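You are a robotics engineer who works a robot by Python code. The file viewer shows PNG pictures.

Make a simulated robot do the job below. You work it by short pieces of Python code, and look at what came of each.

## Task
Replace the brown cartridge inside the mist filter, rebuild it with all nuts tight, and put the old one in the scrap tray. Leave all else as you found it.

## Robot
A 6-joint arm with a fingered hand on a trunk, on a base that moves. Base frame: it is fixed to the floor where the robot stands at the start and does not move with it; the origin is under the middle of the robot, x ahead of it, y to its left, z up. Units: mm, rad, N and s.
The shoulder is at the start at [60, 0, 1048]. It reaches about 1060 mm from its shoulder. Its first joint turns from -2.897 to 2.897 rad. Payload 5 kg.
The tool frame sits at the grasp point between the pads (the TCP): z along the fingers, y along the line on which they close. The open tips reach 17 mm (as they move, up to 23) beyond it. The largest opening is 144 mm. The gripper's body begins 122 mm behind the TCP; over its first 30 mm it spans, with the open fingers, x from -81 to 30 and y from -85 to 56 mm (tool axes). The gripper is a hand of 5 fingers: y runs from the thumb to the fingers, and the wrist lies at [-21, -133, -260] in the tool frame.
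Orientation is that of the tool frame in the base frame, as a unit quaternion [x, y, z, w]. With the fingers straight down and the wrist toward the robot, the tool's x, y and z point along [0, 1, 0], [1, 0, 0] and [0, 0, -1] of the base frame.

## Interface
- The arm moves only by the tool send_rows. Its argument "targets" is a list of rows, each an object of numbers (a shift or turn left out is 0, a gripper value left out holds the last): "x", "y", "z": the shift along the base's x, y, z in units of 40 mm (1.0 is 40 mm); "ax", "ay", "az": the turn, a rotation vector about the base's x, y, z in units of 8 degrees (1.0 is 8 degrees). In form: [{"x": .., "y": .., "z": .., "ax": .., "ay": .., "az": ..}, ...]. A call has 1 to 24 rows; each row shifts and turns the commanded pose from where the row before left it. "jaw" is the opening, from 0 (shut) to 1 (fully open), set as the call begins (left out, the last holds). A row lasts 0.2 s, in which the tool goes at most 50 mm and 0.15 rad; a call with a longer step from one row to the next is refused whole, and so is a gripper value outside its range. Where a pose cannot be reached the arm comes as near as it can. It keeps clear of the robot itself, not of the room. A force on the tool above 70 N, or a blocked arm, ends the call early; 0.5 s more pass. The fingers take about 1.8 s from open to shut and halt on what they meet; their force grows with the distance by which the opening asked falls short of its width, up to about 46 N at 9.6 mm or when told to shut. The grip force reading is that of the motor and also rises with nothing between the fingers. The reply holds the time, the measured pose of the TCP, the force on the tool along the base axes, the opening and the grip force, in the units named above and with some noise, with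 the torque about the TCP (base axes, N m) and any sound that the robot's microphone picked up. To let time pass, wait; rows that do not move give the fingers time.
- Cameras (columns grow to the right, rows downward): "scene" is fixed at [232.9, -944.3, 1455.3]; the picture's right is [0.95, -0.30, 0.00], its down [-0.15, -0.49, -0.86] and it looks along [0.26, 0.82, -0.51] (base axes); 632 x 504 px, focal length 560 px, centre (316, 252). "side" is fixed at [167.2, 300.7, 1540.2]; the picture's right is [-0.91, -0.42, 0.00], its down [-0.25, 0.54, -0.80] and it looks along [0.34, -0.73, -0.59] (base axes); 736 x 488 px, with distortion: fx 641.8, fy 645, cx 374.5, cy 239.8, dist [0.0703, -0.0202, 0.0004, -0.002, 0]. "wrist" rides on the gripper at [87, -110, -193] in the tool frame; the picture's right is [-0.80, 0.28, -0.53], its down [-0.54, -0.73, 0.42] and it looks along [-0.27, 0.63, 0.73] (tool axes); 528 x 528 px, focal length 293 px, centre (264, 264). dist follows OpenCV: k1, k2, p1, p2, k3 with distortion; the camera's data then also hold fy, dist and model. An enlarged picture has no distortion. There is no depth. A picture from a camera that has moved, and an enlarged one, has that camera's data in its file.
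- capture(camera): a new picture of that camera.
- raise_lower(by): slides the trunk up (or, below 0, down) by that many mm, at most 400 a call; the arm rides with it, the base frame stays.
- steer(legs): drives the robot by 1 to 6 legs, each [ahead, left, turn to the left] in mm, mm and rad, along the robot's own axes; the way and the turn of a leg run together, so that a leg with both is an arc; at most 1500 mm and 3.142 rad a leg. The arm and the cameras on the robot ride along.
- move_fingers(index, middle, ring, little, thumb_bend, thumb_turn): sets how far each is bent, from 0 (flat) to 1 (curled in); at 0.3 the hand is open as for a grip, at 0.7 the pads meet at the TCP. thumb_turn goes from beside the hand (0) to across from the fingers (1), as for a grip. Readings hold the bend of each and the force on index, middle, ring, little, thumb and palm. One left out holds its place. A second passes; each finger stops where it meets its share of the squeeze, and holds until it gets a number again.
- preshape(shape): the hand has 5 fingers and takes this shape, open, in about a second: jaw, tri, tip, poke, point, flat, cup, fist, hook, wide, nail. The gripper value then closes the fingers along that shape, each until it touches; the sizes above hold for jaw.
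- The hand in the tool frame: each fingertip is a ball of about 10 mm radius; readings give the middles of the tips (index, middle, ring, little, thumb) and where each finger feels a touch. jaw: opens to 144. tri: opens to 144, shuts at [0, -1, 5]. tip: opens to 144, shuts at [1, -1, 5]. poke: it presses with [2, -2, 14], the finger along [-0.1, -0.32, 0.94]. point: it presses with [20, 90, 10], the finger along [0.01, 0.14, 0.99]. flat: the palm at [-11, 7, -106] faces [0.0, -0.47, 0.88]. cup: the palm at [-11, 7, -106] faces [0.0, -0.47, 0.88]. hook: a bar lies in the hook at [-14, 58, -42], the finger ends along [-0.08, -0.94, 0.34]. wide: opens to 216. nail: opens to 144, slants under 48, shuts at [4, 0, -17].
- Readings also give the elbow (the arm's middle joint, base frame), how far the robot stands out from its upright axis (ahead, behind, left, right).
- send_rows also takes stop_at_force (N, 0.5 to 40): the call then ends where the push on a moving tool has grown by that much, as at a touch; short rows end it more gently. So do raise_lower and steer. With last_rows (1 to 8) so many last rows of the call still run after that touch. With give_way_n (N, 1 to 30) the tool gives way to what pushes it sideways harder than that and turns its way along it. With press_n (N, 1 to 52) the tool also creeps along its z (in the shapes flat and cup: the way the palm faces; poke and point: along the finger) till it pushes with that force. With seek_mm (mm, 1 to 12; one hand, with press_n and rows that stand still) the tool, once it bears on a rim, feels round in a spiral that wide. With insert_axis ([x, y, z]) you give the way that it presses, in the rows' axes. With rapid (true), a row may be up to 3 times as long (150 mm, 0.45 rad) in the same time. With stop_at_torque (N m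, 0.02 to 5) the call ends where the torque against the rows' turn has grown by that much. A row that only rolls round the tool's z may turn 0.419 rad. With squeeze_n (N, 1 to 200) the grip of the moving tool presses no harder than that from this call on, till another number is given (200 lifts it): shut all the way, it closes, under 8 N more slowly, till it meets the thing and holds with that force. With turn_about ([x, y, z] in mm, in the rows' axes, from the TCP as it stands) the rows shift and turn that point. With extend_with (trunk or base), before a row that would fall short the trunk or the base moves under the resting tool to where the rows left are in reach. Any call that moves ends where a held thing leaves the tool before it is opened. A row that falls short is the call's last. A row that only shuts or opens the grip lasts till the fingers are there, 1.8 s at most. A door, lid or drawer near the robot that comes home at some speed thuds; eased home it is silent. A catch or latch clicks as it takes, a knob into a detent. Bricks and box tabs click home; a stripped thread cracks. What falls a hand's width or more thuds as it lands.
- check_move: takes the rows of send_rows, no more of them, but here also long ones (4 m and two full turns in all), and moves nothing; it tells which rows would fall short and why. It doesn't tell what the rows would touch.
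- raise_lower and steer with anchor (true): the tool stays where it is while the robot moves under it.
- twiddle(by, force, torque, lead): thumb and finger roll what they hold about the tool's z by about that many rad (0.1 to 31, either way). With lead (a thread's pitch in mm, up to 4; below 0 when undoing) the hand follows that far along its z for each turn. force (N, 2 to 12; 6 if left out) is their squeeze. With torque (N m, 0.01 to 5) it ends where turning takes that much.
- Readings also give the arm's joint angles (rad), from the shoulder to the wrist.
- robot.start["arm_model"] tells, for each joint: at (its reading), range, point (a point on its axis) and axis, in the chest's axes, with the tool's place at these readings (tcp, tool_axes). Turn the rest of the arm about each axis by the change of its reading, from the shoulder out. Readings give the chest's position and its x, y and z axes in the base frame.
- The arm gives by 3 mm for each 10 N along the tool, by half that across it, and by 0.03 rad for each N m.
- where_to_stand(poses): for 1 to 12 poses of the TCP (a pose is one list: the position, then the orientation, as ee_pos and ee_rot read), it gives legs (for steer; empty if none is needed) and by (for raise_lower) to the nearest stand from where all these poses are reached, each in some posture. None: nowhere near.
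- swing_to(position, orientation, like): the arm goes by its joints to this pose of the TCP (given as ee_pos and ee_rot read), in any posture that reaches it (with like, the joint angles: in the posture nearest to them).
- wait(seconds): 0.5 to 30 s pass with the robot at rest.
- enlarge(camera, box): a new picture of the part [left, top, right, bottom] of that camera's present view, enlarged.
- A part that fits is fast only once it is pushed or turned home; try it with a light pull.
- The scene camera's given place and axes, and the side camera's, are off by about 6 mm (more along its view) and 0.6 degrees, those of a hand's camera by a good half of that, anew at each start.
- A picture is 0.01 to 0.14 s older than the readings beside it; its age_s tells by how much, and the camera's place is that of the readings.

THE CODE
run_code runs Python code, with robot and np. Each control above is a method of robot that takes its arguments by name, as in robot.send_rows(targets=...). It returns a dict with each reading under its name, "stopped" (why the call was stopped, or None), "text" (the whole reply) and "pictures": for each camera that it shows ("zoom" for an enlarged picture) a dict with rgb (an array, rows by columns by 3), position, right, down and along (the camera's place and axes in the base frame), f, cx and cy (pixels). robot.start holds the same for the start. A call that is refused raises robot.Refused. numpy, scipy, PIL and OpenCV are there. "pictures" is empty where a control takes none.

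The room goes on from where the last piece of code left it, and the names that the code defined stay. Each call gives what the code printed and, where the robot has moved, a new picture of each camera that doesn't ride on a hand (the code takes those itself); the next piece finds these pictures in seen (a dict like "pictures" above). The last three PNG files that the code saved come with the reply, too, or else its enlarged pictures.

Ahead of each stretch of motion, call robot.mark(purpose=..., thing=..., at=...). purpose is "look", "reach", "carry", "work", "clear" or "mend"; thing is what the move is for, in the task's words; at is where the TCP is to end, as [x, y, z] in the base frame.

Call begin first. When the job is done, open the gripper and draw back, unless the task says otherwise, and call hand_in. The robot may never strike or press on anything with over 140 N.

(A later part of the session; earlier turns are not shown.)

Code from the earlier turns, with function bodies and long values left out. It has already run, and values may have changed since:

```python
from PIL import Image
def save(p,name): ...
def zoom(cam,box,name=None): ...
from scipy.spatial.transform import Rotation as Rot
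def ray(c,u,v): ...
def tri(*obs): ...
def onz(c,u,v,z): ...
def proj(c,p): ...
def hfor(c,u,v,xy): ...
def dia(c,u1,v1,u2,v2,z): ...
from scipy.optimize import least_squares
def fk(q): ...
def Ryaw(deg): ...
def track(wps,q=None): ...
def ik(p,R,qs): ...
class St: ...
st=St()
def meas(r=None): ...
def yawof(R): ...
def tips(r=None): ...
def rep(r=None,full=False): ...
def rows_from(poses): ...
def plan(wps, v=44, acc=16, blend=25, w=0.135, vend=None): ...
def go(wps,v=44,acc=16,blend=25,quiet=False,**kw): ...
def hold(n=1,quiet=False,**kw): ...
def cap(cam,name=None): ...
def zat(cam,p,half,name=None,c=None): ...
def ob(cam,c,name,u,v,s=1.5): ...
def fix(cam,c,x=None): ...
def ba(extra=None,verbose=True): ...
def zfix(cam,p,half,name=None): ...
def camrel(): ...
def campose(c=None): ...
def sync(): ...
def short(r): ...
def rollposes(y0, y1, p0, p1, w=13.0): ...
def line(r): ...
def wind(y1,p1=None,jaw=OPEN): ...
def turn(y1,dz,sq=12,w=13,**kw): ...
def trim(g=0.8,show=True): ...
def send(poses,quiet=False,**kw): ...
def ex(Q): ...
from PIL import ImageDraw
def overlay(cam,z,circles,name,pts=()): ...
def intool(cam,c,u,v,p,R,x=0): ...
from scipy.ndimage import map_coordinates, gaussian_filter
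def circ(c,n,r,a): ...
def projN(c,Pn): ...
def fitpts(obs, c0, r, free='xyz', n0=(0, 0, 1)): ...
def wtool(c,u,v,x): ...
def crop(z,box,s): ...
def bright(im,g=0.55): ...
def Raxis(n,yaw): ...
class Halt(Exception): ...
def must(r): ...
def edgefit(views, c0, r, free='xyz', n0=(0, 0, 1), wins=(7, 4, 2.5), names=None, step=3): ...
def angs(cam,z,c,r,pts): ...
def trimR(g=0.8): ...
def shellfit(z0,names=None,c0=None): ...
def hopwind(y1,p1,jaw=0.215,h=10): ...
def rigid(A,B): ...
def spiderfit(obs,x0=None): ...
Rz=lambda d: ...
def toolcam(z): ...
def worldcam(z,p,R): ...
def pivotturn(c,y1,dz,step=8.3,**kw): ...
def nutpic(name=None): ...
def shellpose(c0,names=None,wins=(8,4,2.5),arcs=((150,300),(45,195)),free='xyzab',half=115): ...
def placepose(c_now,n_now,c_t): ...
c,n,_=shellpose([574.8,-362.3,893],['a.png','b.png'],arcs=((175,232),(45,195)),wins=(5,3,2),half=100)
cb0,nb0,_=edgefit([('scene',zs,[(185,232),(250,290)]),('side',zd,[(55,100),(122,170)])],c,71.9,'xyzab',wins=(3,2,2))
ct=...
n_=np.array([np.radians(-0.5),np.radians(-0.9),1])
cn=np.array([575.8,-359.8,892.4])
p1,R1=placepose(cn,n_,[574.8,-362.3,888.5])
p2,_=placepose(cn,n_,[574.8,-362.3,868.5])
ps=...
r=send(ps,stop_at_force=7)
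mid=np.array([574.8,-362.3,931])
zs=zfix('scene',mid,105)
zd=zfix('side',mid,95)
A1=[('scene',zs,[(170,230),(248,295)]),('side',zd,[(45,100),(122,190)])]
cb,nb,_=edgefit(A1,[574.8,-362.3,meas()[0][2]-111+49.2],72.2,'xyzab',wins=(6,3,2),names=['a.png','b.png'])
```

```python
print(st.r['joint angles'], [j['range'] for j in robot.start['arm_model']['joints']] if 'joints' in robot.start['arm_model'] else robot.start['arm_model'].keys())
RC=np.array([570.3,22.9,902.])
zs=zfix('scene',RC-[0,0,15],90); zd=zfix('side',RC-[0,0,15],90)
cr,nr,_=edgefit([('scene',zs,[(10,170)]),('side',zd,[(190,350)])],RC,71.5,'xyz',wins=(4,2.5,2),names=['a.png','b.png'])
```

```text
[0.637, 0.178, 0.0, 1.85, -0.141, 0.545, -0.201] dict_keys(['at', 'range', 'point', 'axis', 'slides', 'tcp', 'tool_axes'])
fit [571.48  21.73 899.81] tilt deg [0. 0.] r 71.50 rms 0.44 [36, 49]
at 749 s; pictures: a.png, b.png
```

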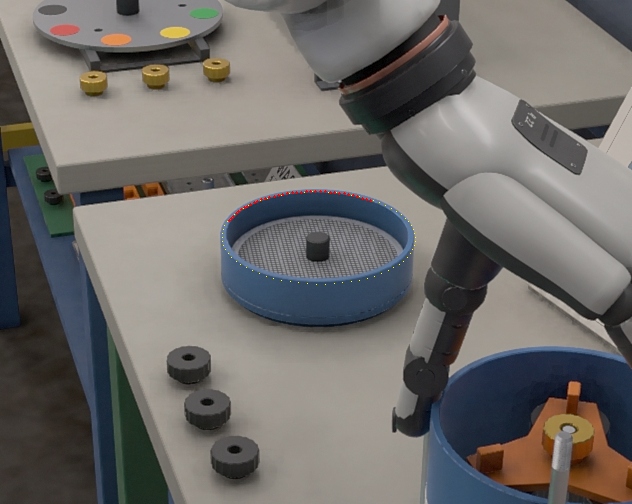

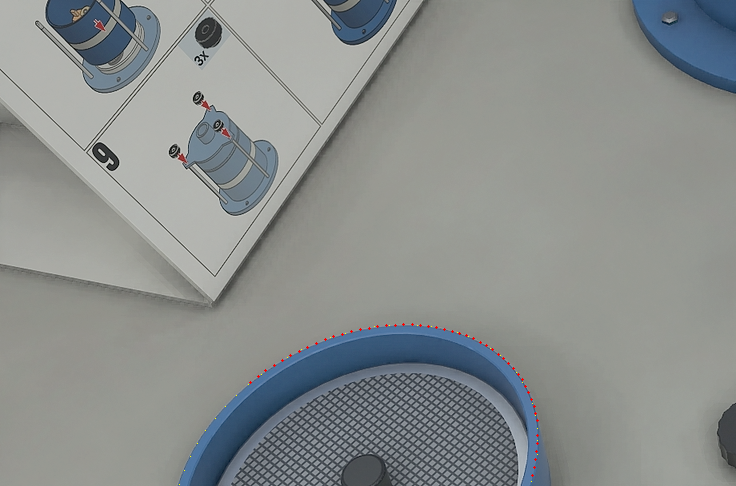

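```python
cr,nr,_=edgefit([('side',zd,[(190,350)])],RC,71.5,'xy',wins=(4,2.5,2))
cr2,nr,_=edgefit([('scene',zs,[(0,180)]),('side',zd,[(190,350)])],cr,71.5,'xyz',wins=(1.5,1.2,1.2),names=['a.png','b.png'])
print(robot.start['arm_model']['range'])
Rg=Ryaw(-33); G=np.r_[cr[:2],902]+3*Rg[:,0]-19*Rg[:,1]+[0,0,-13.5]; print(G)
p0=st.p.copy()
wps=[([p0[0],p0[1],1095],-33),([p0[0]-3,-190,1095],-33),(G+3*Rg[:,1]+[0,0,50],-33),(G,-33)]
ps=plan(wps,blend=[25,60,20]); print(len(ps))
print(robot.check_move(targets=rows_from(ps))['text'])
```

```text
fit [570.05  22.96 902.  ] tilt deg [0. 0.] r 71.50 rms 0.38 [49]
fit [570.2   22.92 901.9 ] tilt deg [0. 0.] r 71.50 rms 0.35 [50, 49]
[[-2.86234, 2.86234], [-1.46608, 2.05949], [0.0, 0.0], [0.03491, 2.56563], [-2.86234, 2.86234], [-2.86234, 2.86234], [-3.00197, 3.00197]]
[555.75  35.83 888.5 ]
16
every row is in reach
fingertips at the last pose, as now bent (base frame): [[635.0, -6.0, 891.0], [622.0, -26.0, 889.0], [604.0, -42.0, 889.0], [589.0, -59.0, 917.0], [496.0, 76.0, 883.0]]
at 749 s; pictures: scene, side, a.png, b.png
```

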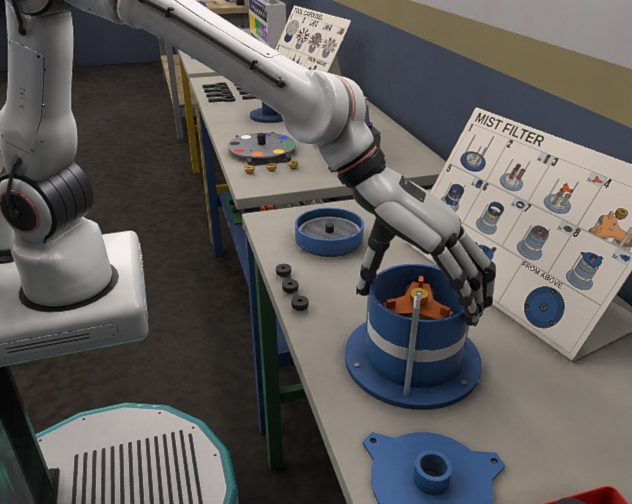

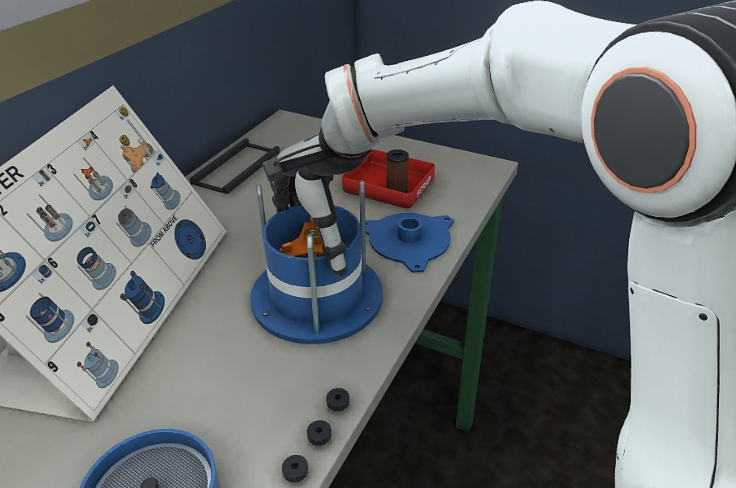

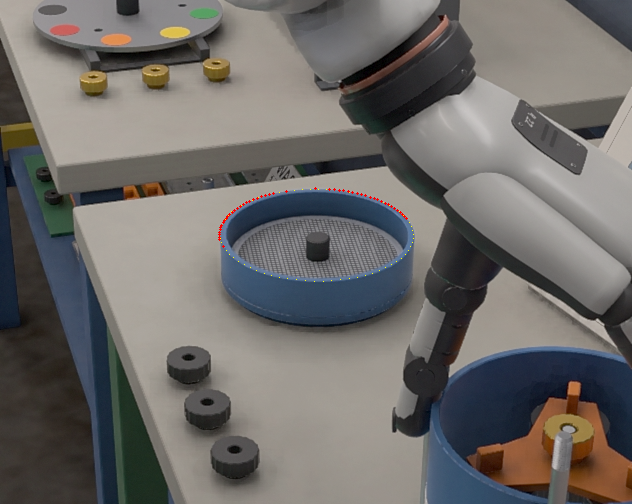

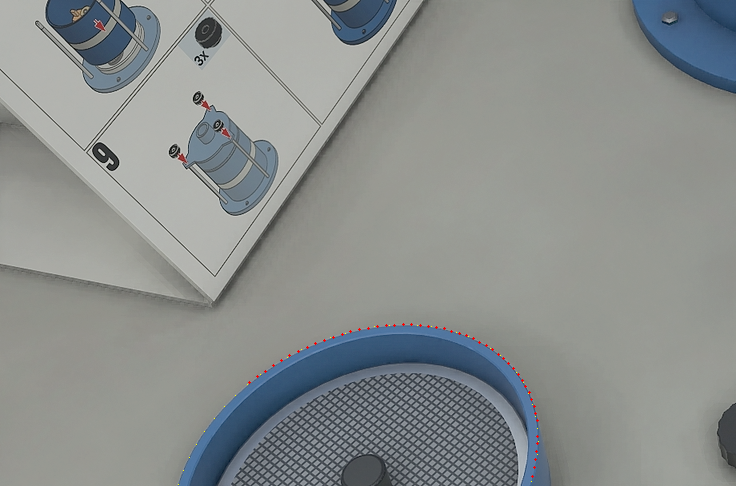

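```python
robot.mark(purpose="clear",thing="shell",at=[567,-355,1095])
r=must(hold(2,quiet=True,jaw=0.9)); short(r); print(r['fingertips'])
G=np.array([570.2,22.9,902])+3*Rg[:,0]-19*Rg[:,1]+[0,0,-13.5]
robot.mark(purpose="reach",thing="ring with mesh pad",at=G.tolist())
p0=st.p.copy()
r=must(go([([p0[0],p0[1],1030],None),([p0[0],p0[1],1098],-33),([p0[0]-3,-170,1098],-33),(G+3*Rg[:,1]+[0,0,80],-33),(G+3*Rg[:,1]+[0,0,35],-33)],blend=[10,25,60,25]))
short(r); print(r['fingertips'],campose()[0],st.p)
mid=np.array([574.8,-362.3,931])
zs=zfix('scene',mid,105); zd=zfix('side',mid,95)
A1=[('scene',zs,[(170,230),(248,295)]),('side',zd,[(45,100),(122,190)])]
cb,nb,_=edgefit(A1,[575.5,-362.3,920.3],72.2,'xyzab',wins=(4,3,2),names=['a.png','b.png'])
```

```text
clock: 751.3; ee_pos: [567.6, -354.1, 979.8]; wrist_force: [0.2, 0.2, -0.3]; mean force: [-0.35, 0.05, -0.37]; torque: [0.03, -0.01, -0.02]; width: 194.3; finger forces: [0.0, 0.0, 0.0, 0.0, 0.0, 0.1]; joints allow a turn about the tool's z of: [0.0, 0.0] | yaw -33.5 tilt [-1.44 -1.68] | stopped None
[[9.0, 107.1, -14.5], [-14.6, 106.9, -12.0], [-38.9, 108.1, -17.9], [-63.2, 103.1, -45.6], [1.0, -109.3, -13.4]]
t=755.6 pos [557.5  34.4 922.5] cmd [558.42  34.13 923.5 ] yaw -33.5 tilt [0.1  0.05] F [0.1, 0.2, -0.3] T [-0.02, 0.0, 0.03] w 194.3 ff [0.0, 0.1, 0.0, 0.0, 0.0, 0.1]  
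clock: 755.6; ee_pos: [557.5, 34.4, 922.5]; wrist_force: [0.1, 0.2, -0.3]; torque: [-0.02, 0.0, 0.03]; width: 194.3; finger forces: [0.0, 0.1, 0.0, 0.0, 0.0, 0.1]; joints allow a turn about the tool's z of: [3.142, -0.349] | yaw -33.5 tilt [0.1  0.05] | stopped None
[[9.0, 107.1, -14.5], [-15.3, 106.7, -13.7], [-38.9, 108.1, -17.9], [-63.6, 104.3, -45.7], [0.4, -110.0, -13.0]] [557.    35.   922.58] [558.42  34.13 923.5 ]
fit [ 575.78 -362.83  920.46] tilt deg [-0.2  -0.25] r 72.20 rms 0.23 [37, 5]
at 756 s; pictures: scene, side, a.png, b.png
```

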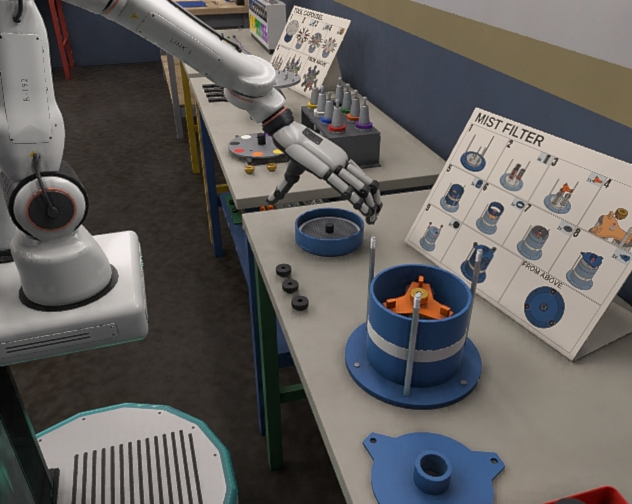

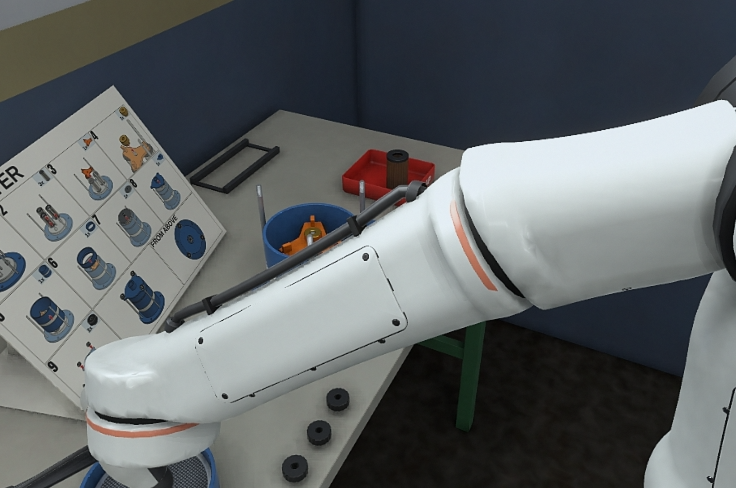

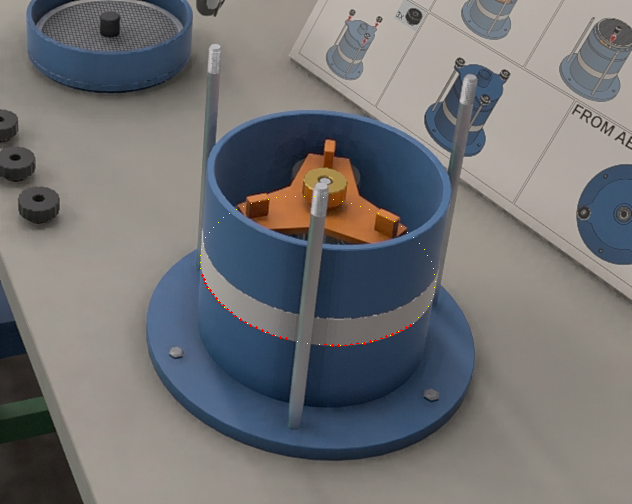

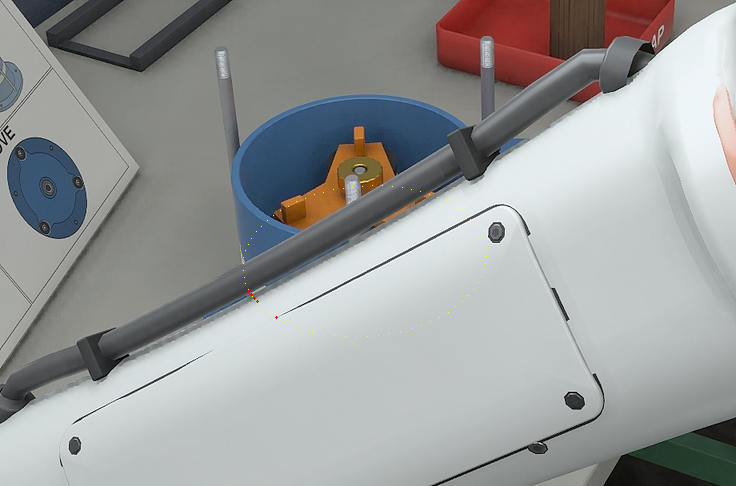

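```python
trim(0.8)
r=must(go([(G+2*Rg[:,1]+[0,0,8],-33),(G,-33)],v=20,acc=7,blend=10,jaw=0.86)); print(r['fingertips'])
r=must(hold(8,quiet=True,jaw=0.45,squeeze_n=22)); short(r); print(r['fingertips'])
zs=zfix('scene',RC-[0,0,5],110,'a.png'); w=cap('wrist','b.png')
```

```text
trim [-1.17  0.57 -0.96]
t=756.9 pos [555.9  35.7 889.9] cmd [555.9   35.76 888.5 ] yaw -33.5 tilt [0.1  0.05] F [-1.3, -0.4, 0.5] T [0.0, -0.04, -0.04] w 186.1 ff [0.2, 0.1, 0.1, 0.1, 0.0, 0.0]  
[[8.7, 97.8, -7.3], [-15.7, 102.7, -10.1], [-38.4, 103.9, -14.5], [-61.8, 99.3, -41.2], [0.6, -94.6, -5.1]]
clock: 759.8; ee_pos: [557.6, 35.4, 891.8]; wrist_force: [-2.1, 0.5, 3.8]; mean force: [-0.84, 0.27, 1.53]; torque: [-0.05, -0.1, -0.01]; width: 145.4; finger forces: [7.3, 9.9, 0.1, 0.0, 19.3, 0.0]; touch: [[8.1, 79.6, -9.1], [-14.6, 80.6, 4.2], -, -, [1.2, -60.6, -10.4]]; joints allow a turn about the tool's z of: [3.142, -0.349] | yaw -33.6 tilt [0.36 0.06] | stopped None
[[8.1, 88.7, -0.8], [-15.9, 87.0, 3.0], [-38.6, 82.8, -1.4], [-60.7, 80.1, -27.4], [0.8, -71.5, 6.2]]
at 760 s; pictures: scene, side, a.png, b.png
```

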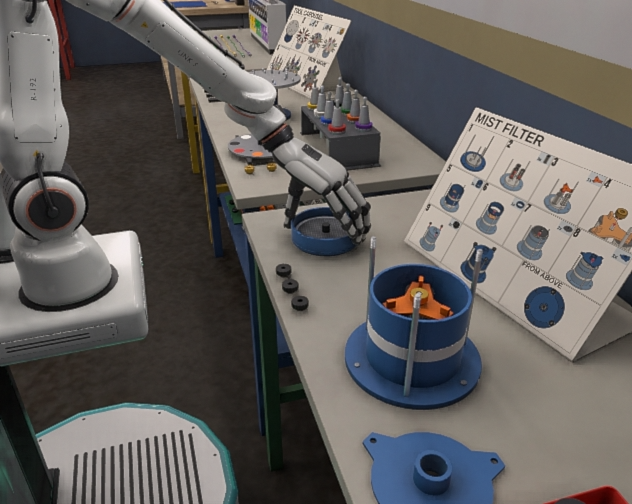

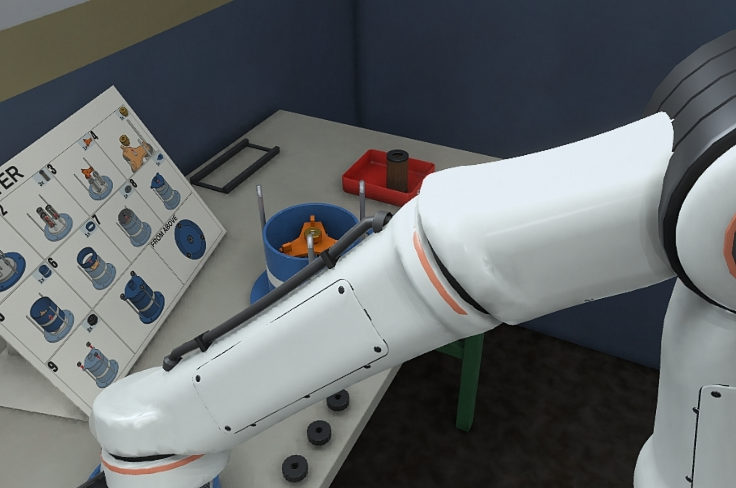

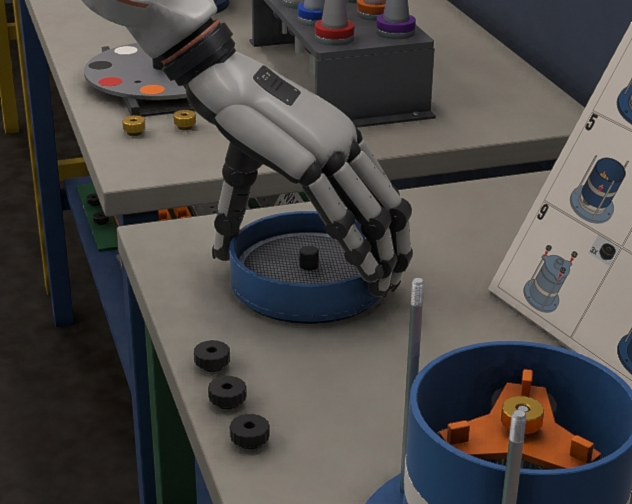

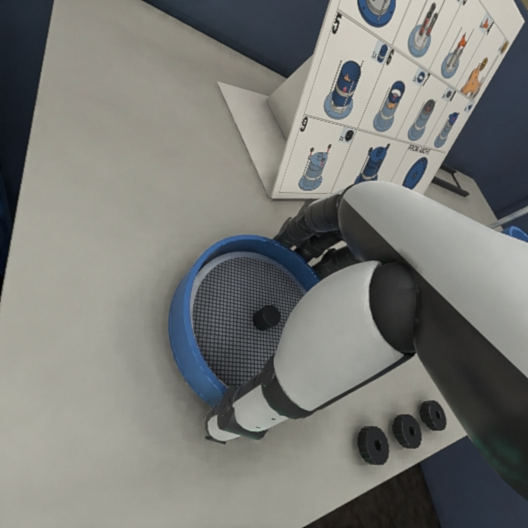

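```python
robot.mark(purpose="carry",thing="ring with mesh pad",at=[567,-355,1016])
r=must(go([(st.p+[0,0,22],None)],v=10,acc=4,quiet=True)); short(r); print(r['fingertips'])
w1=cap('wrist','a.png')
r=robot.wait(seconds=1.0); st.r=r; short(r); print(r['fingertips'])
w2=cap('wrist')
zs=zfix('scene',RC+[0,0,10],100,'b.png')
import cv2
g1=cv2.cvtColor(w1['rgb'].astype(np.uint8),cv2.COLOR_RGB2GRAY).astype(np.float32); g2=cv2.cvtColor(w2['rgb'].astype(np.uint8),cv2.COLOR_RGB2GRAY).astype(np.float32)
print(cv2.phaseCorrelate(g1[240:370,165:285],g2[240:370,165:285]))
```

```text
clock: 761.2; ee_pos: [555.9, 35.4, 911.6]; wrist_force: [0.7, -0.6, -4.1]; torque: [0.05, -0.01, 0.02]; width: 145.5; finger forces: [7.8, 11.0, 0.1, 0.0, 18.3, 0.0]; touch: [[6.4, 81.3, -9.0], [-14.9, 80.3, 4.2], -, -, [0.2, -60.8, -10.6]]; joints allow a turn about the tool's z of: [3.142, -0.349] | yaw -33.7 tilt [0. 0.] | stopped None
[[8.1, 88.7, -0.8], [-16.8, 88.5, 3.4], [-38.9, 81.8, -0.5], [-60.7, 80.1, -27.4], [0.6, -72.3, 6.4]]
clock: 762.2; ee_pos: [556.0, 35.5, 911.5]; wrist_force: [0.1, -0.6, -4.7]; mean force: [-0.06, -0.02, -4.41]; torque: [0.03, 0.05, 0.02]; width: 145.5; finger forces: [7.9, 10.7, 0.5, 0.0, 18.4, 0.0]; touch: [[6.6, 81.1, -8.5], [-15.7, 80.0, 5.0], [-35.9, 72.6, 0.2], -, [-0.3, -61.3, -10.0]] | yaw -33.7 tilt [0. 0.] | stopped None
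[[8.1, 88.7, -0.8], [-16.2, 87.6, 4.2], [-38.9, 81.8, -0.5], [-60.7, 80.1, -27.4], [0.6, -72.3, 6.4]]
((-0.037748915566808705, 0.566051222418622), 0.9751283301247491)
at 762 s; pictures: scene, side, a.png, b.png
```

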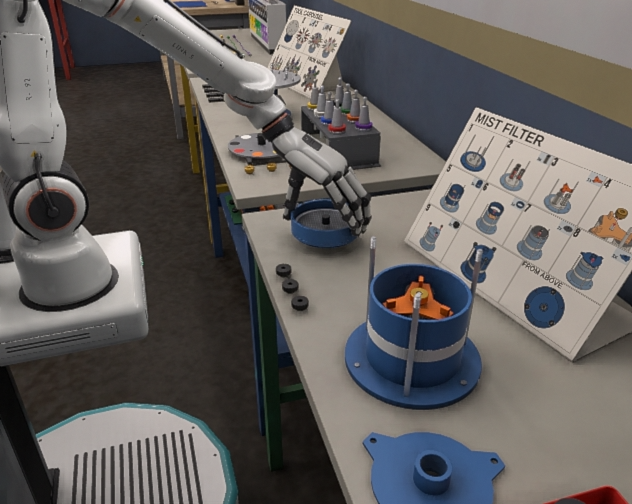

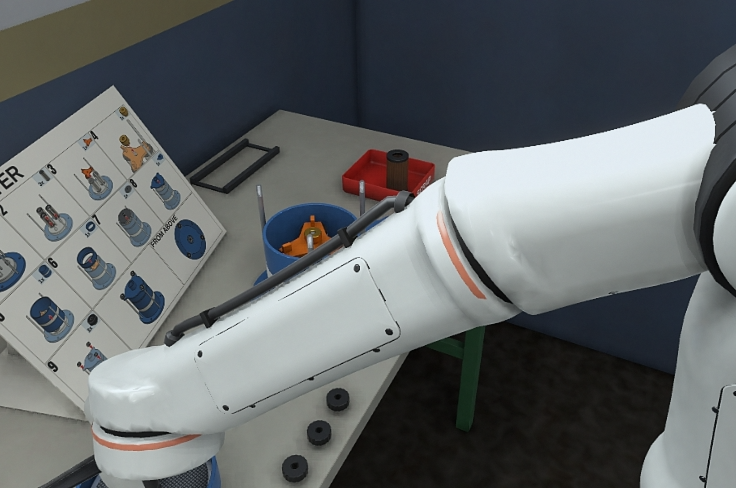

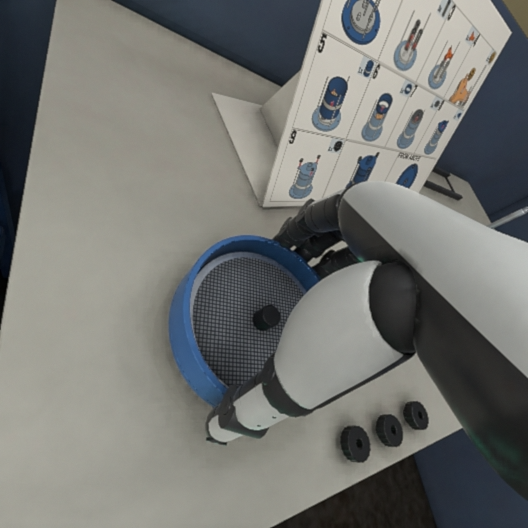

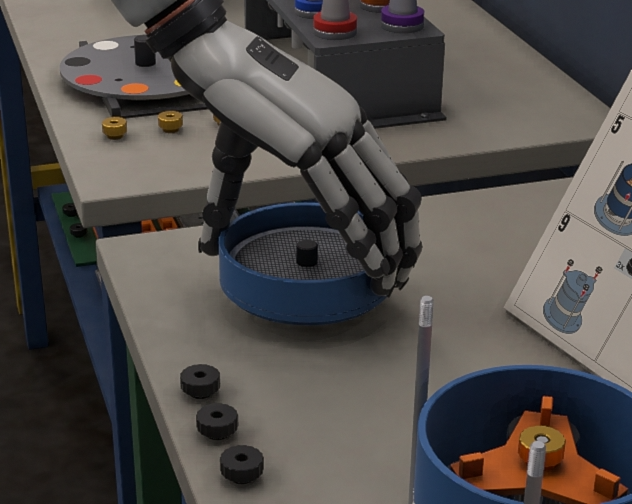

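```python
def gray(w): return cv2.cvtColor(w['rgb'].astype(np.uint8),cv2.COLOR_RGB2GRAY).astype(np.float32)
def shift(a,b,box): 
    y0,y1,x0,x1=box; return np.round(cv2.phaseCorrelate(gray(a)[y0:y1,x0:x1],gray(b)[y0:y1,x0:x1])[0],2)
r=robot.wait(seconds=2.0); st.r=r; short(r); print(r['fingertips'])
w3=cap('wrist')
for box in ((240,370,165,285),(280,340,200,280),(300,420,300,420)):
    print(shift(w,w1,box),shift(w1,w2,box),shift(w2,w3,box))
```

```text
clock: 764.2; ee_pos: [556.0, 35.5, 911.5]; wrist_force: [0.3, 0.1, -4.5]; mean force: [-0.03, -0.06, -4.2]; torque: [0.01, 0.02, 0.0]; width: 146.2; finger forces: [7.4, 11.2, 0.8, 0.1, 18.9, 0.1]; touch: [[7.3, 81.1, -8.7], [-15.2, 80.4, 4.1], [-35.5, 73.1, 0.8], -, [1.3, -60.9, -10.0]] | yaw -33.7 tilt [0. 0.] | stopped None
[[8.1, 88.7, -0.8], [-15.6, 87.4, 3.8], [-39.5, 81.0, 0.7], [-60.7, 80.1, -27.4], [0.6, -72.3, 6.4]]
[0.24 0.85] [-0.04  0.57] [-0.02 -0.09]
[0.12 0.36] [-0.01  0.04] [-0.23 -0.59]
[-0.61 -0.66] [ 0.03 -0.02] [ 0.01 -0.04]
at 764 s; pictures: scene, side
```

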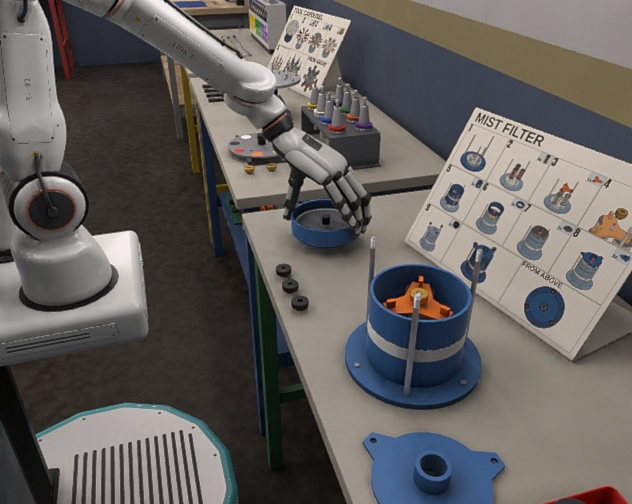

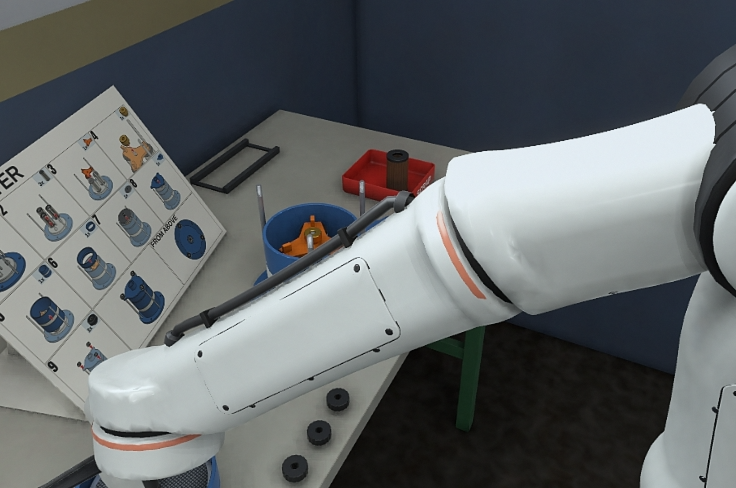

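```python
trim(0.6)
T0=np.array([569.4,-354.5,1098.])
ps=plan([([557,25,965],-33),([565,-140,1098],-33),(T0,-33)],v=26,acc=6,blend=45); print(len(ps))
r=must(send(ps)); short(r); print(r['fingertips'])
pm=meas()[0]; c0=pm-3.5*Rg[:,0]+10*Rg[:,1]+[0,0,9.5]
zs=zfix('scene',c0-[0,0,45],105,'a.png'); zd=zfix('side',c0-[0,0,45],95,'b.png'); print(c0)
```

```text
trim [0.64 0.03 0.49]
23
t=769.8 pos [ 571.4 -354.1 1098.7] cmd [ 569.4 -354.5 1098. ] yaw -33.7 tilt [0. 0.] F [-0.3, 0.9, -4.0] T [0.0, 0.02, -0.02] w 146.6 ff [6.6, 10.5, 2.1, 0.0, 18.3, 0.1]  
clock: 769.8; ee_pos: [571.4, -354.1, 1098.7]; wrist_force: [-0.3, 0.9, -4.0]; torque: [0.0, 0.02, -0.02]; width: 146.6; finger forces: [6.6, 10.5, 2.1, 0.0, 18.3, 0.1]; touch: [[7.3, 81.5, -9.4], [-14.3, 80.0, 3.6], [-36.5, 73.2, 0.3], -, [0.7, -60.9, -9.7]]; joints allow a turn about the tool's z of: [2.094, -1.745] | yaw -33.7 tilt [0. 0.] | stopped None
[[8.1, 88.7, -0.8], [-16.2, 87.1, 3.2], [-37.9, 79.5, 2.0], [-60.7, 80.1, -27.4], [0.6, -72.3, 6.4]]
[ 577.88 -362.48 1108.2 ]
at 770 s; pictures: scene, side, a.png, b.png
```

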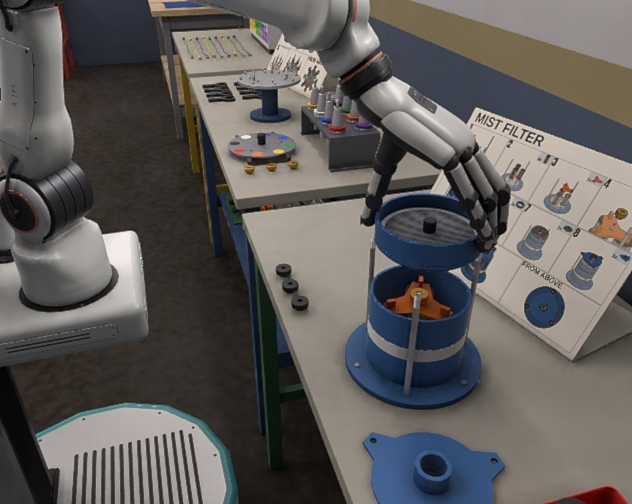

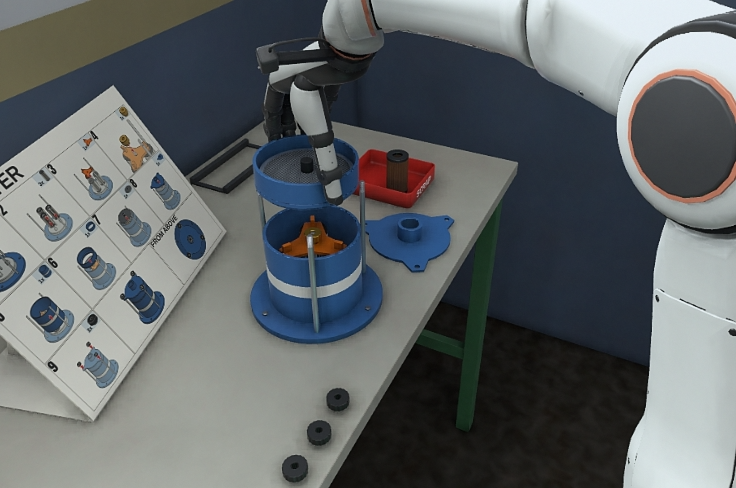

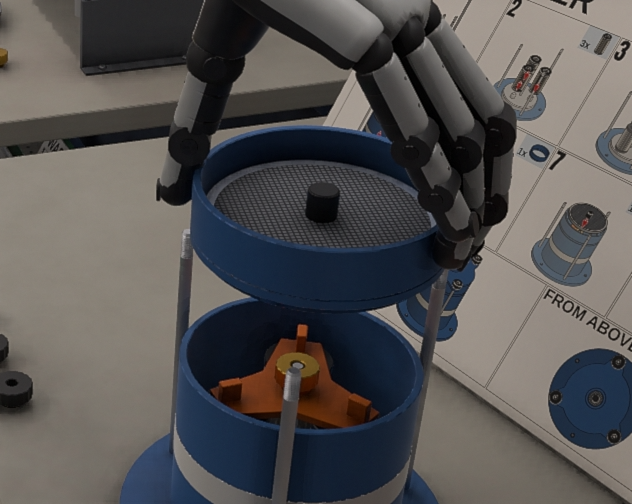

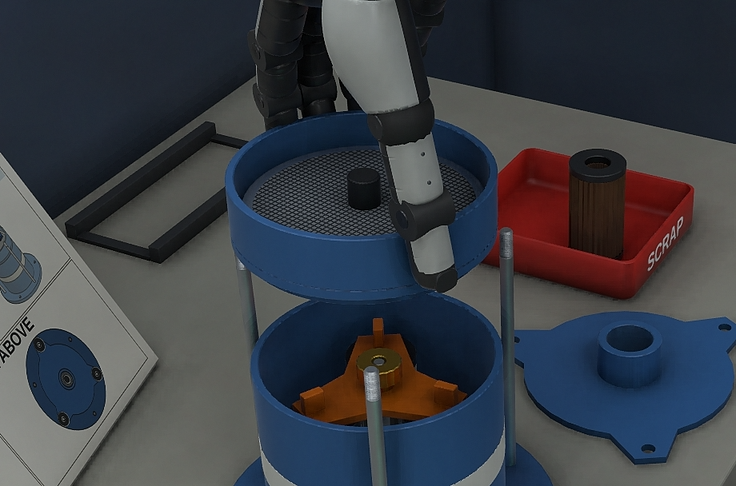

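```python
ct,nt,_=edgefit([('scene',zs,[(55,135)]),('side',zd,[(165,232),(262,280),(320,385)])],c0,71.5,'xyzab',wins=(3,2,1.5),names=['a.png','b.png'])
ci,ni,_=edgefit([('scene',zs,[(160,275)]),('side',zd,[(20,120),(160,195)])],ct,67.6,'xyzab',n0=nt,wins=(2,1.5,1.5),names=['c.png'])
cs,ns,_=edgefit([('scene',zs,[(150,230),(250,310)]),('side',zd,[(10,100),(122,190)])],[575.9,-362.8,989.5],67.9,'xy',wins=(2,1.5,1.5))
```

```text
fit [ 577.85 -365.81 1106.57] tilt deg [-1.28 -1.07] r 71.50 rms 0.33 [26, 39]
fit [ 577.81 -364.73 1106.6 ] tilt deg [-0.68 -1.62] r 67.60 rms 0.48 [25, 40]
fit [ 576.15 -363.62  989.5 ] tilt deg [0. 0.] r 67.90 rms 0.39 [17, 53]
at 770 s; pictures: a.png, b.png, c.png
```

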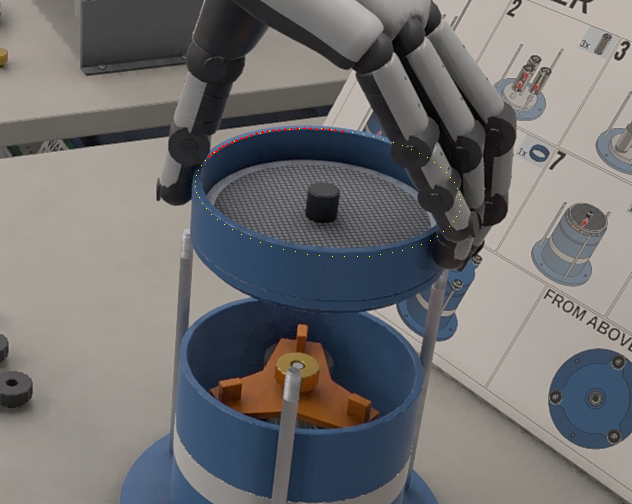

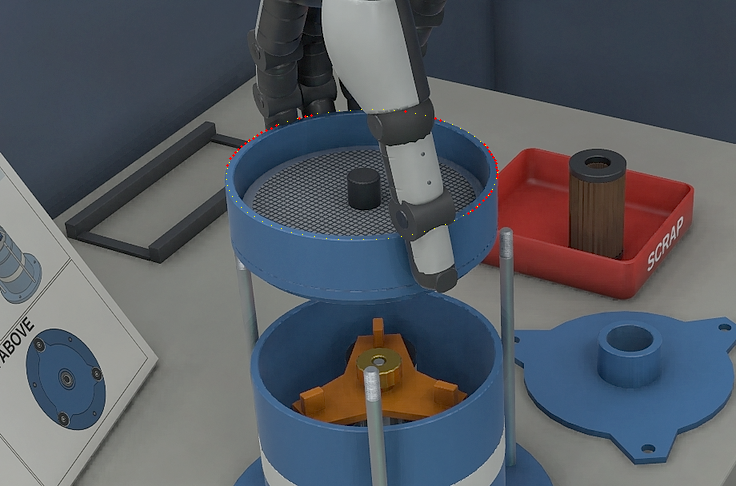

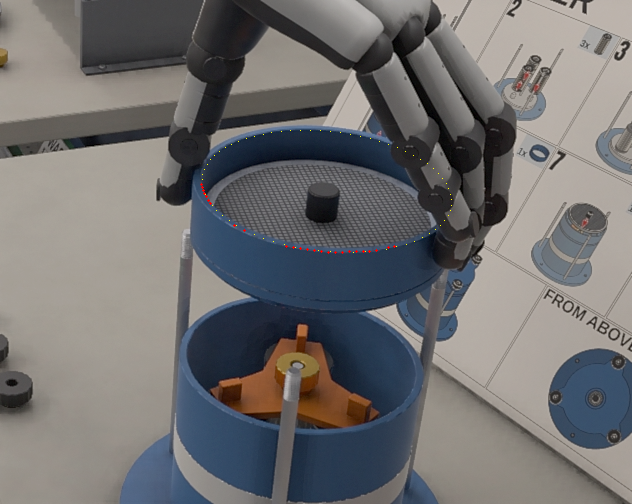

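```python
k0=np.array([577.8,-363.5,1103.])
z1=zfix('scene',k0,22,'a.png'); z2=zfix('side',k0,22,'b.png')
ck,nk,rk=edgefit([('scene',z1,[(0,180)]),('side',z2,[(180,360)])],k0,8.75,'xyz',wins=(16,10,6),step=6,names=['a.png','b.png'])
z3=zfix('side',k0-[0,0,25],65,'c.png')
```

```text
fit [ 576.95 -363.99 1105.17] tilt deg [0. 0.] r 8.75 rms 3.14 [26, 27]
at 770 s; pictures: a.png, b.png, c.png
```

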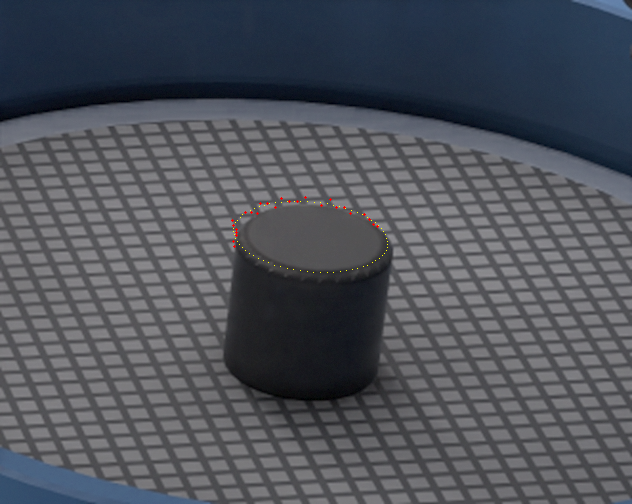

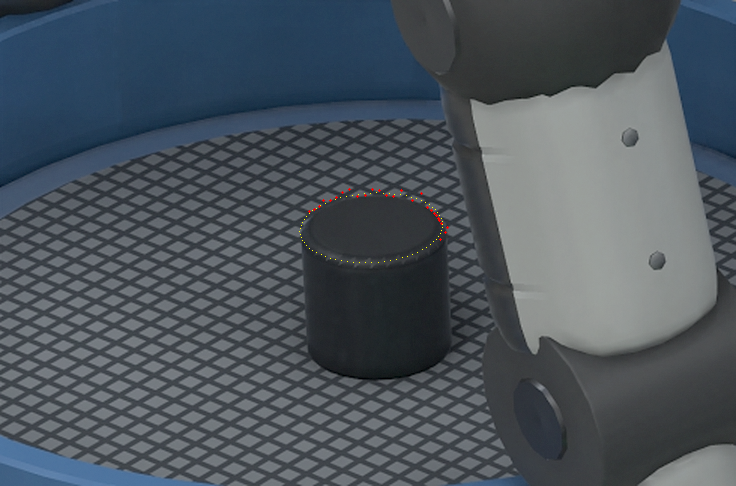

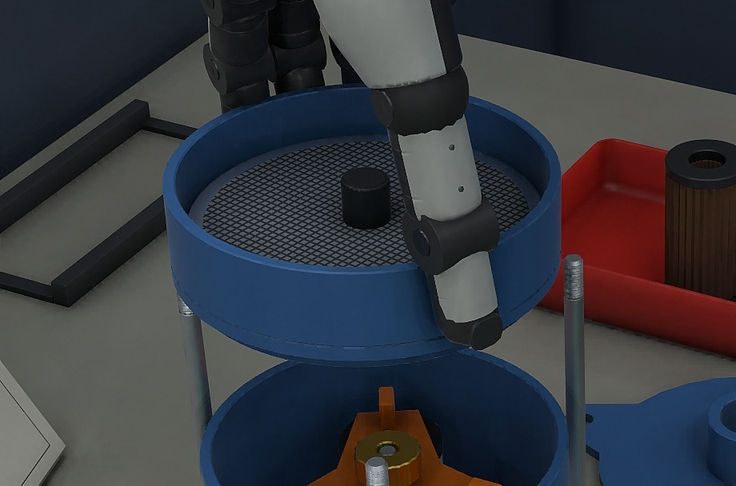

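```python
print(tri((fix('scene',z1),315,236),(fix('side',z2),373,227)))
def multifit(edges,c0,n0=(0,0,1),wins=(3,2,1.5),free='xyzab',names=None,step=3):
    # edges: list of (cam, zoom, h along the axis, r, arcs); one rigid body
    c=np.array(c0,float); n=np.array(n0,float); n/=n[2]
    G={id(z):gaussian_filter(z['rgb'].astype(float)**0.6,(0.8,0.8,0)) for _,z,_,_,_ in edges}
    aa=np.linspace(0,2*np.pi,720)
    def unpack(x):
        cc=c.copy();nn=n.copy()
        for v,ch in zip(x,free):
            if ch in 'xyz': cc['xyz'.index(ch)]=v
            else: nn['ab'.index(ch)]=v
        return cc,nn
    for w in wins:
        obs=[]
        for cam,z,h,r,arcs in edges:
            g=G[id(z)]; C=fix(cam,z); a=np.radians(np.concatenate([np.arange(a0,a1+.1,step) for a0,a1 in arcs])); cc=c+h*n/np.linalg.norm(n)
            uv=projN(C,circ(cc,n,r,a)); tg=projN(C,circ(cc,n,r,a+0.01))-uv; tg/=np.linalg.norm(tg,axis=1)[:,None]; nm=np.c_[tg[:,1],-tg[:,0]]
            t=np.arange(-w-.5,w+.51,0.25); pts=[]
            for p,m,tt in zip(uv,nm,tg):
                if not(6<p[0]<g.shape[1]-6 and 6<p[1]<g.shape[0]-6): continue
                prof=0
                for k in (-2,0,2):
                    q=p+k*tt+np.outer(t,m); prof=prof+np.stack([map_coordinates(g[...,ch],[q[:,1]-.5,q[:,0]-.5],order=1,mode='nearest') for ch in range(3)],1)/3
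                d=np.linalg.norm(prof[4:]-prof[:-4],axis=1); i=np.argmax(d)
                if 0<i<len(d)-1 and d[i]>0.3: pts.append(p+t[i+2]*m)
            obs.append((C,h,r,np.array(pts).reshape(-1,2)))
        def f(x):
            cc,nn=unpack(x); res=[]
            for C,h,r,pts in obs:
                uv=projN(C,circ(cc+h*nn/np.linalg.norm(nn),nn,r,aa)); tg=np.gradient(uv,axis=0); nm=np.c_[tg[:,1],-tg[:,0]]; nm/=np.linalg.norm(nm,axis=1)[:,None]
                if len(pts):
                    i=((uv[None]-pts[:,None])**2).sum(2).argmin(1); res.append(((uv[i]-pts)*nm[i]).sum(1))
            return np.concatenate(res)
        x0=[dict(x=c[0],y=c[1],z=c[2],a=n[0],b=n[1])[ch] for ch in free]
        s=least_squares(f,x0,x_scale=[0.01 if ch in 'ab' else 1 for ch in free],loss='soft_l1',f_scale=0.5); c,n=unpack(s.x)
    print('multi',c.round(2),'tilt',np.degrees(n[:2]).round(2),'med %.2f'%np.median(np.abs(s.fun)),[len(o[3]) for o in obs])
    if names:
        zs_=[]
        for e in edges:
            if not any(e[1] is q for q in zs_): zs_.append(e[1])
        for z,nme in zip(zs_,names):
            im=bright(Image.fromarray(z['rgb'].astype(np.uint8)),0.7); d=ImageDraw.Draw(im)
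            for e,(C,h,r,pts) in zip(edges,obs):
                if e[1] is not z: continue
                for u,v in projN(C,circ(c+h*n/np.linalg.norm(n),n,r,np.linspace(0,2*np.pi,73))): d.point((u-.5,v-.5),fill=(255,255,0))
                for u,v in pts: d.ellipse((u-1.5,v-1.5,u+.5,v+.5),fill=(255,0,0))
            im.save(nme)
    return c,n/np.linalg.norm(n)
def ringedges(zs,zd): return [('scene',zs,0,71.6,[(55,140)]),('scene',zs,0,67.9,[(170,275)]),('side',zd,0,71.6,[(180,232),(262,280),(320,380)]),('side',zd,0,67.9,[(40,120)])]
zs=zfix('scene',k0-[0,0,15],80); zd=zfix('side',k0-[0,0,15],65)
ct,nt=multifit(ringedges(zs,zd),[577,-364,1108.8],(-0.015,-0.02,1),wins=(4,3,2,2),names=['a.png','b.png'])
```

```text
(array([ 577.11, -364.31, 1105.29]), [0.1906373998329586, 0.19063739983330166])
multi [ 577.03 -363.52 1108.33] tilt [-0.49 -0.95] med 0.29 [25, 30, 33, 26]
at 770 s; pictures: a.png, b.png
```

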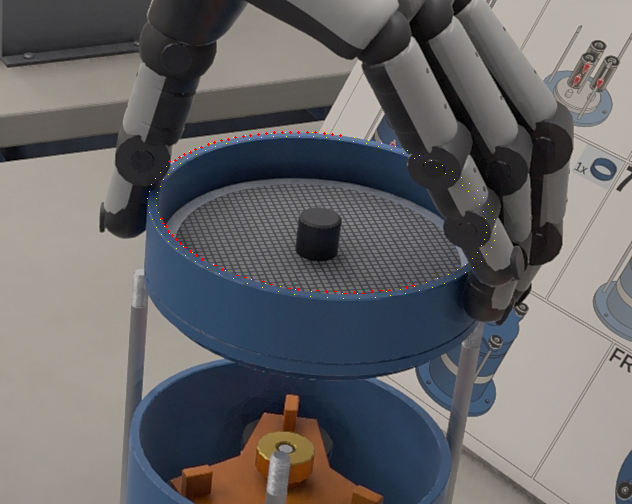

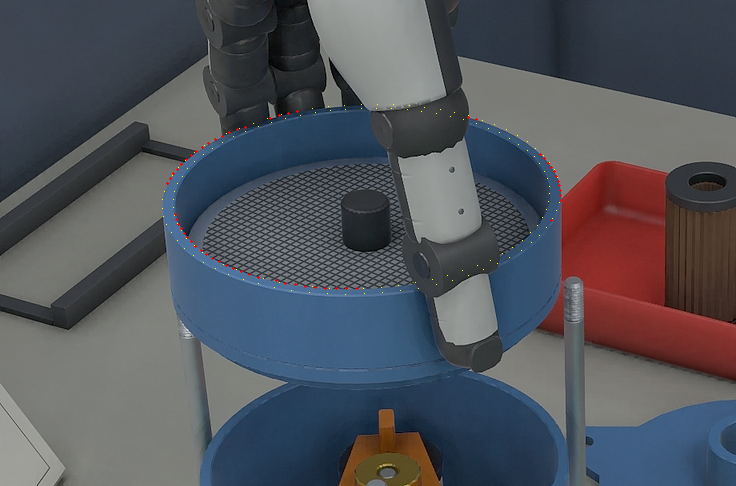

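```python
SHC=np.array([575.9,-362.9])
cn=np.array([577.0,-363.7,1108.5]); n_=[np.radians(-0.5),np.radians(-1.0),1]
p1,R1=placepose(cn,n_,[*SHC,1085]); p2,_=placepose(cn,n_,[*SHC,1036.5])
r=must(go([(p1,R1),(p2,R1)],v=16,acc=5,blend=10)); short(r)
k0=np.array([*SHC,1036.5])
zs=zfix('scene',k0-[0,0,30],85); zd=zfix('side',k0-[0,0,30],72)
def ringedges(zs,zd): return [('scene',zs,0,71.6,[(55,140)]),('scene',zs,0,67.9,[(170,230),(250,275)]),('side',zd,0,71.6,[(180,232),(262,280),(320,380)]),('side',zd,0,67.9,[(40,100)])]
ct,nt=multifit(ringedges(zs,zd),k0,wins=(4,3,2,2),names=['a.png','b.png'])
z1=zfix('side',k0-[0,0,4],22,'c.png')
```

```text
t=771.7 pos [ 567.4 -353.8 1026.8] cmd [ 568.21 -353.88 1025.91] yaw -33.5 tilt [-0.4  -0.47] F [0.3, -0.8, -3.9] T [0.03, 0.05, -0.04] w 146.6 ff [6.4, 10.3, 2.1, 0.0, 18.2, 0.1]  
clock: 771.7; ee_pos: [567.4, -353.8, 1026.8]; wrist_force: [0.3, -0.8, -3.9]; torque: [0.03, 0.05, -0.04]; width: 146.6; finger forces: [6.4, 10.3, 2.1, 0.0, 18.2, 0.1]; touch: [[7.4, 80.9, -7.8], [-15.2, 79.7, 3.8], [-36.1, 72.7, 1.0], -, [-0.1, -60.6, -10.2]]; joints allow a turn about the tool's z of: [2.269, -1.92] | yaw -33.5 tilt [-0.4  -0.47] | stopped None
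multi [ 576.05 -364.3  1035.34] tilt [-0.09 -0.29] med 0.41 [28, 19, 38, 20]
at 772 s; pictures: scene, side, a.png, b.png, c.png
```

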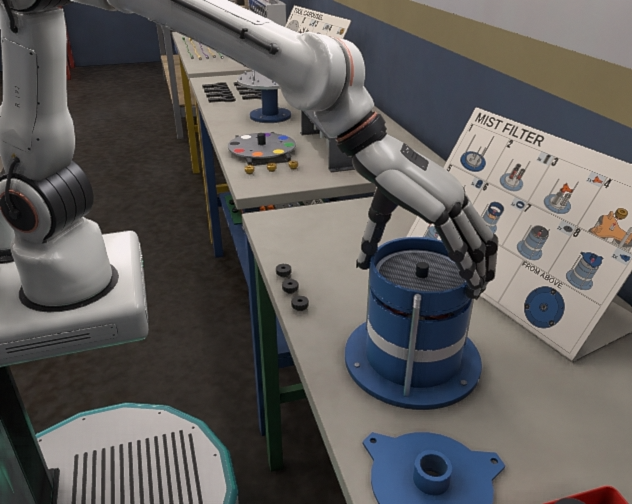

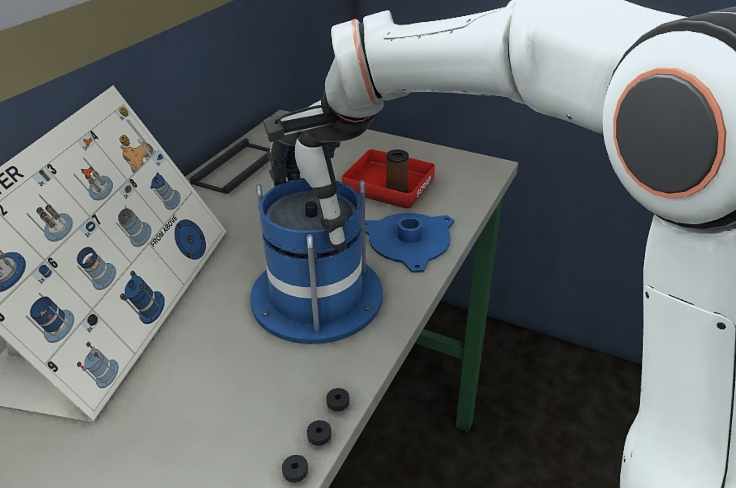

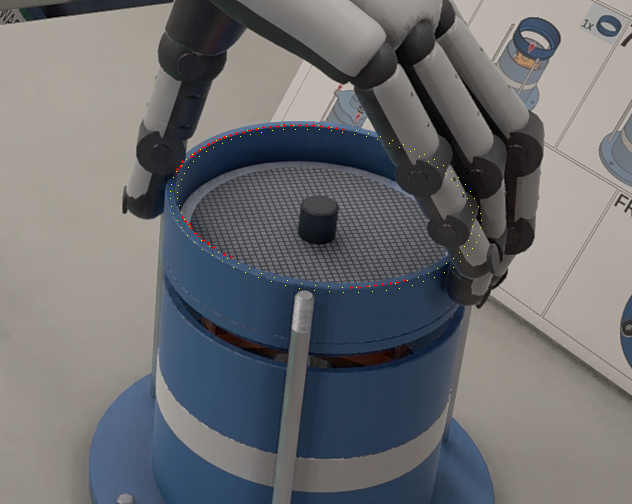

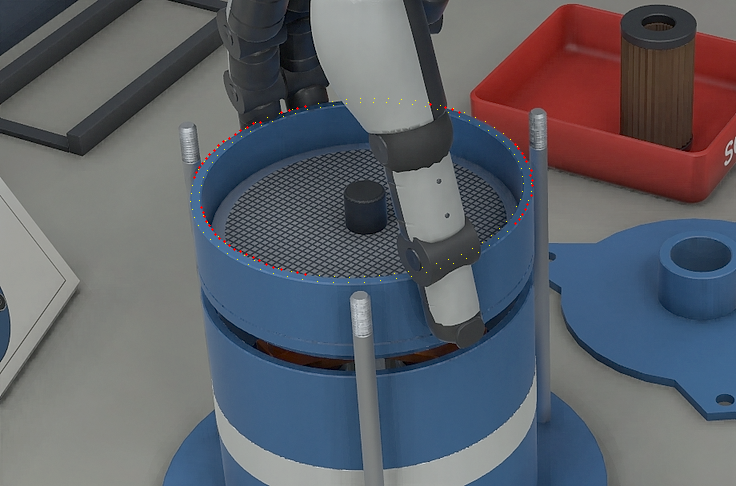

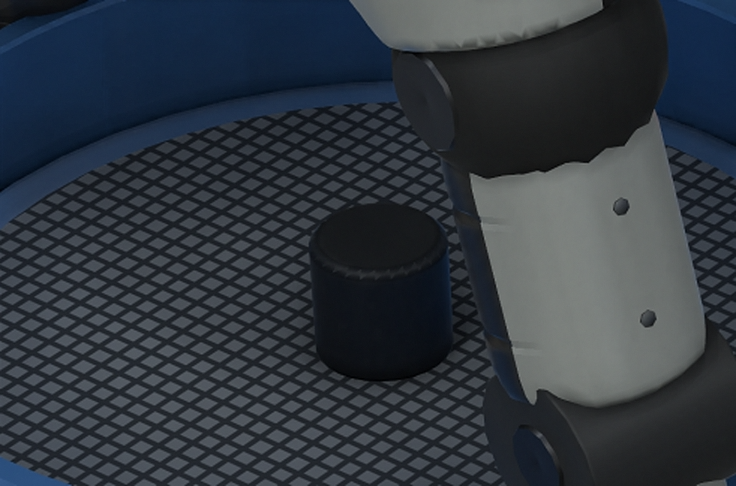

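```python
z2=zfix('scene',k0-[0,0,4],22,'a.png')
ct,nt=multifit(ringedges(zs,zd),k0+[-0.6,0,0.5],wins=(1.5,1.5,1.5))
z3=zfix('side',[645,-335,992],22,'b.png'); z4=zfix('scene',[514,-324,992],22,'c.png')
```

```text
multi [ 574.68 -362.32 1037.02] tilt [-0.03 -0.4 ] med 0.40 [23, 29, 33, 20]
at 772 s; pictures: a.png, b.png, c.png
```

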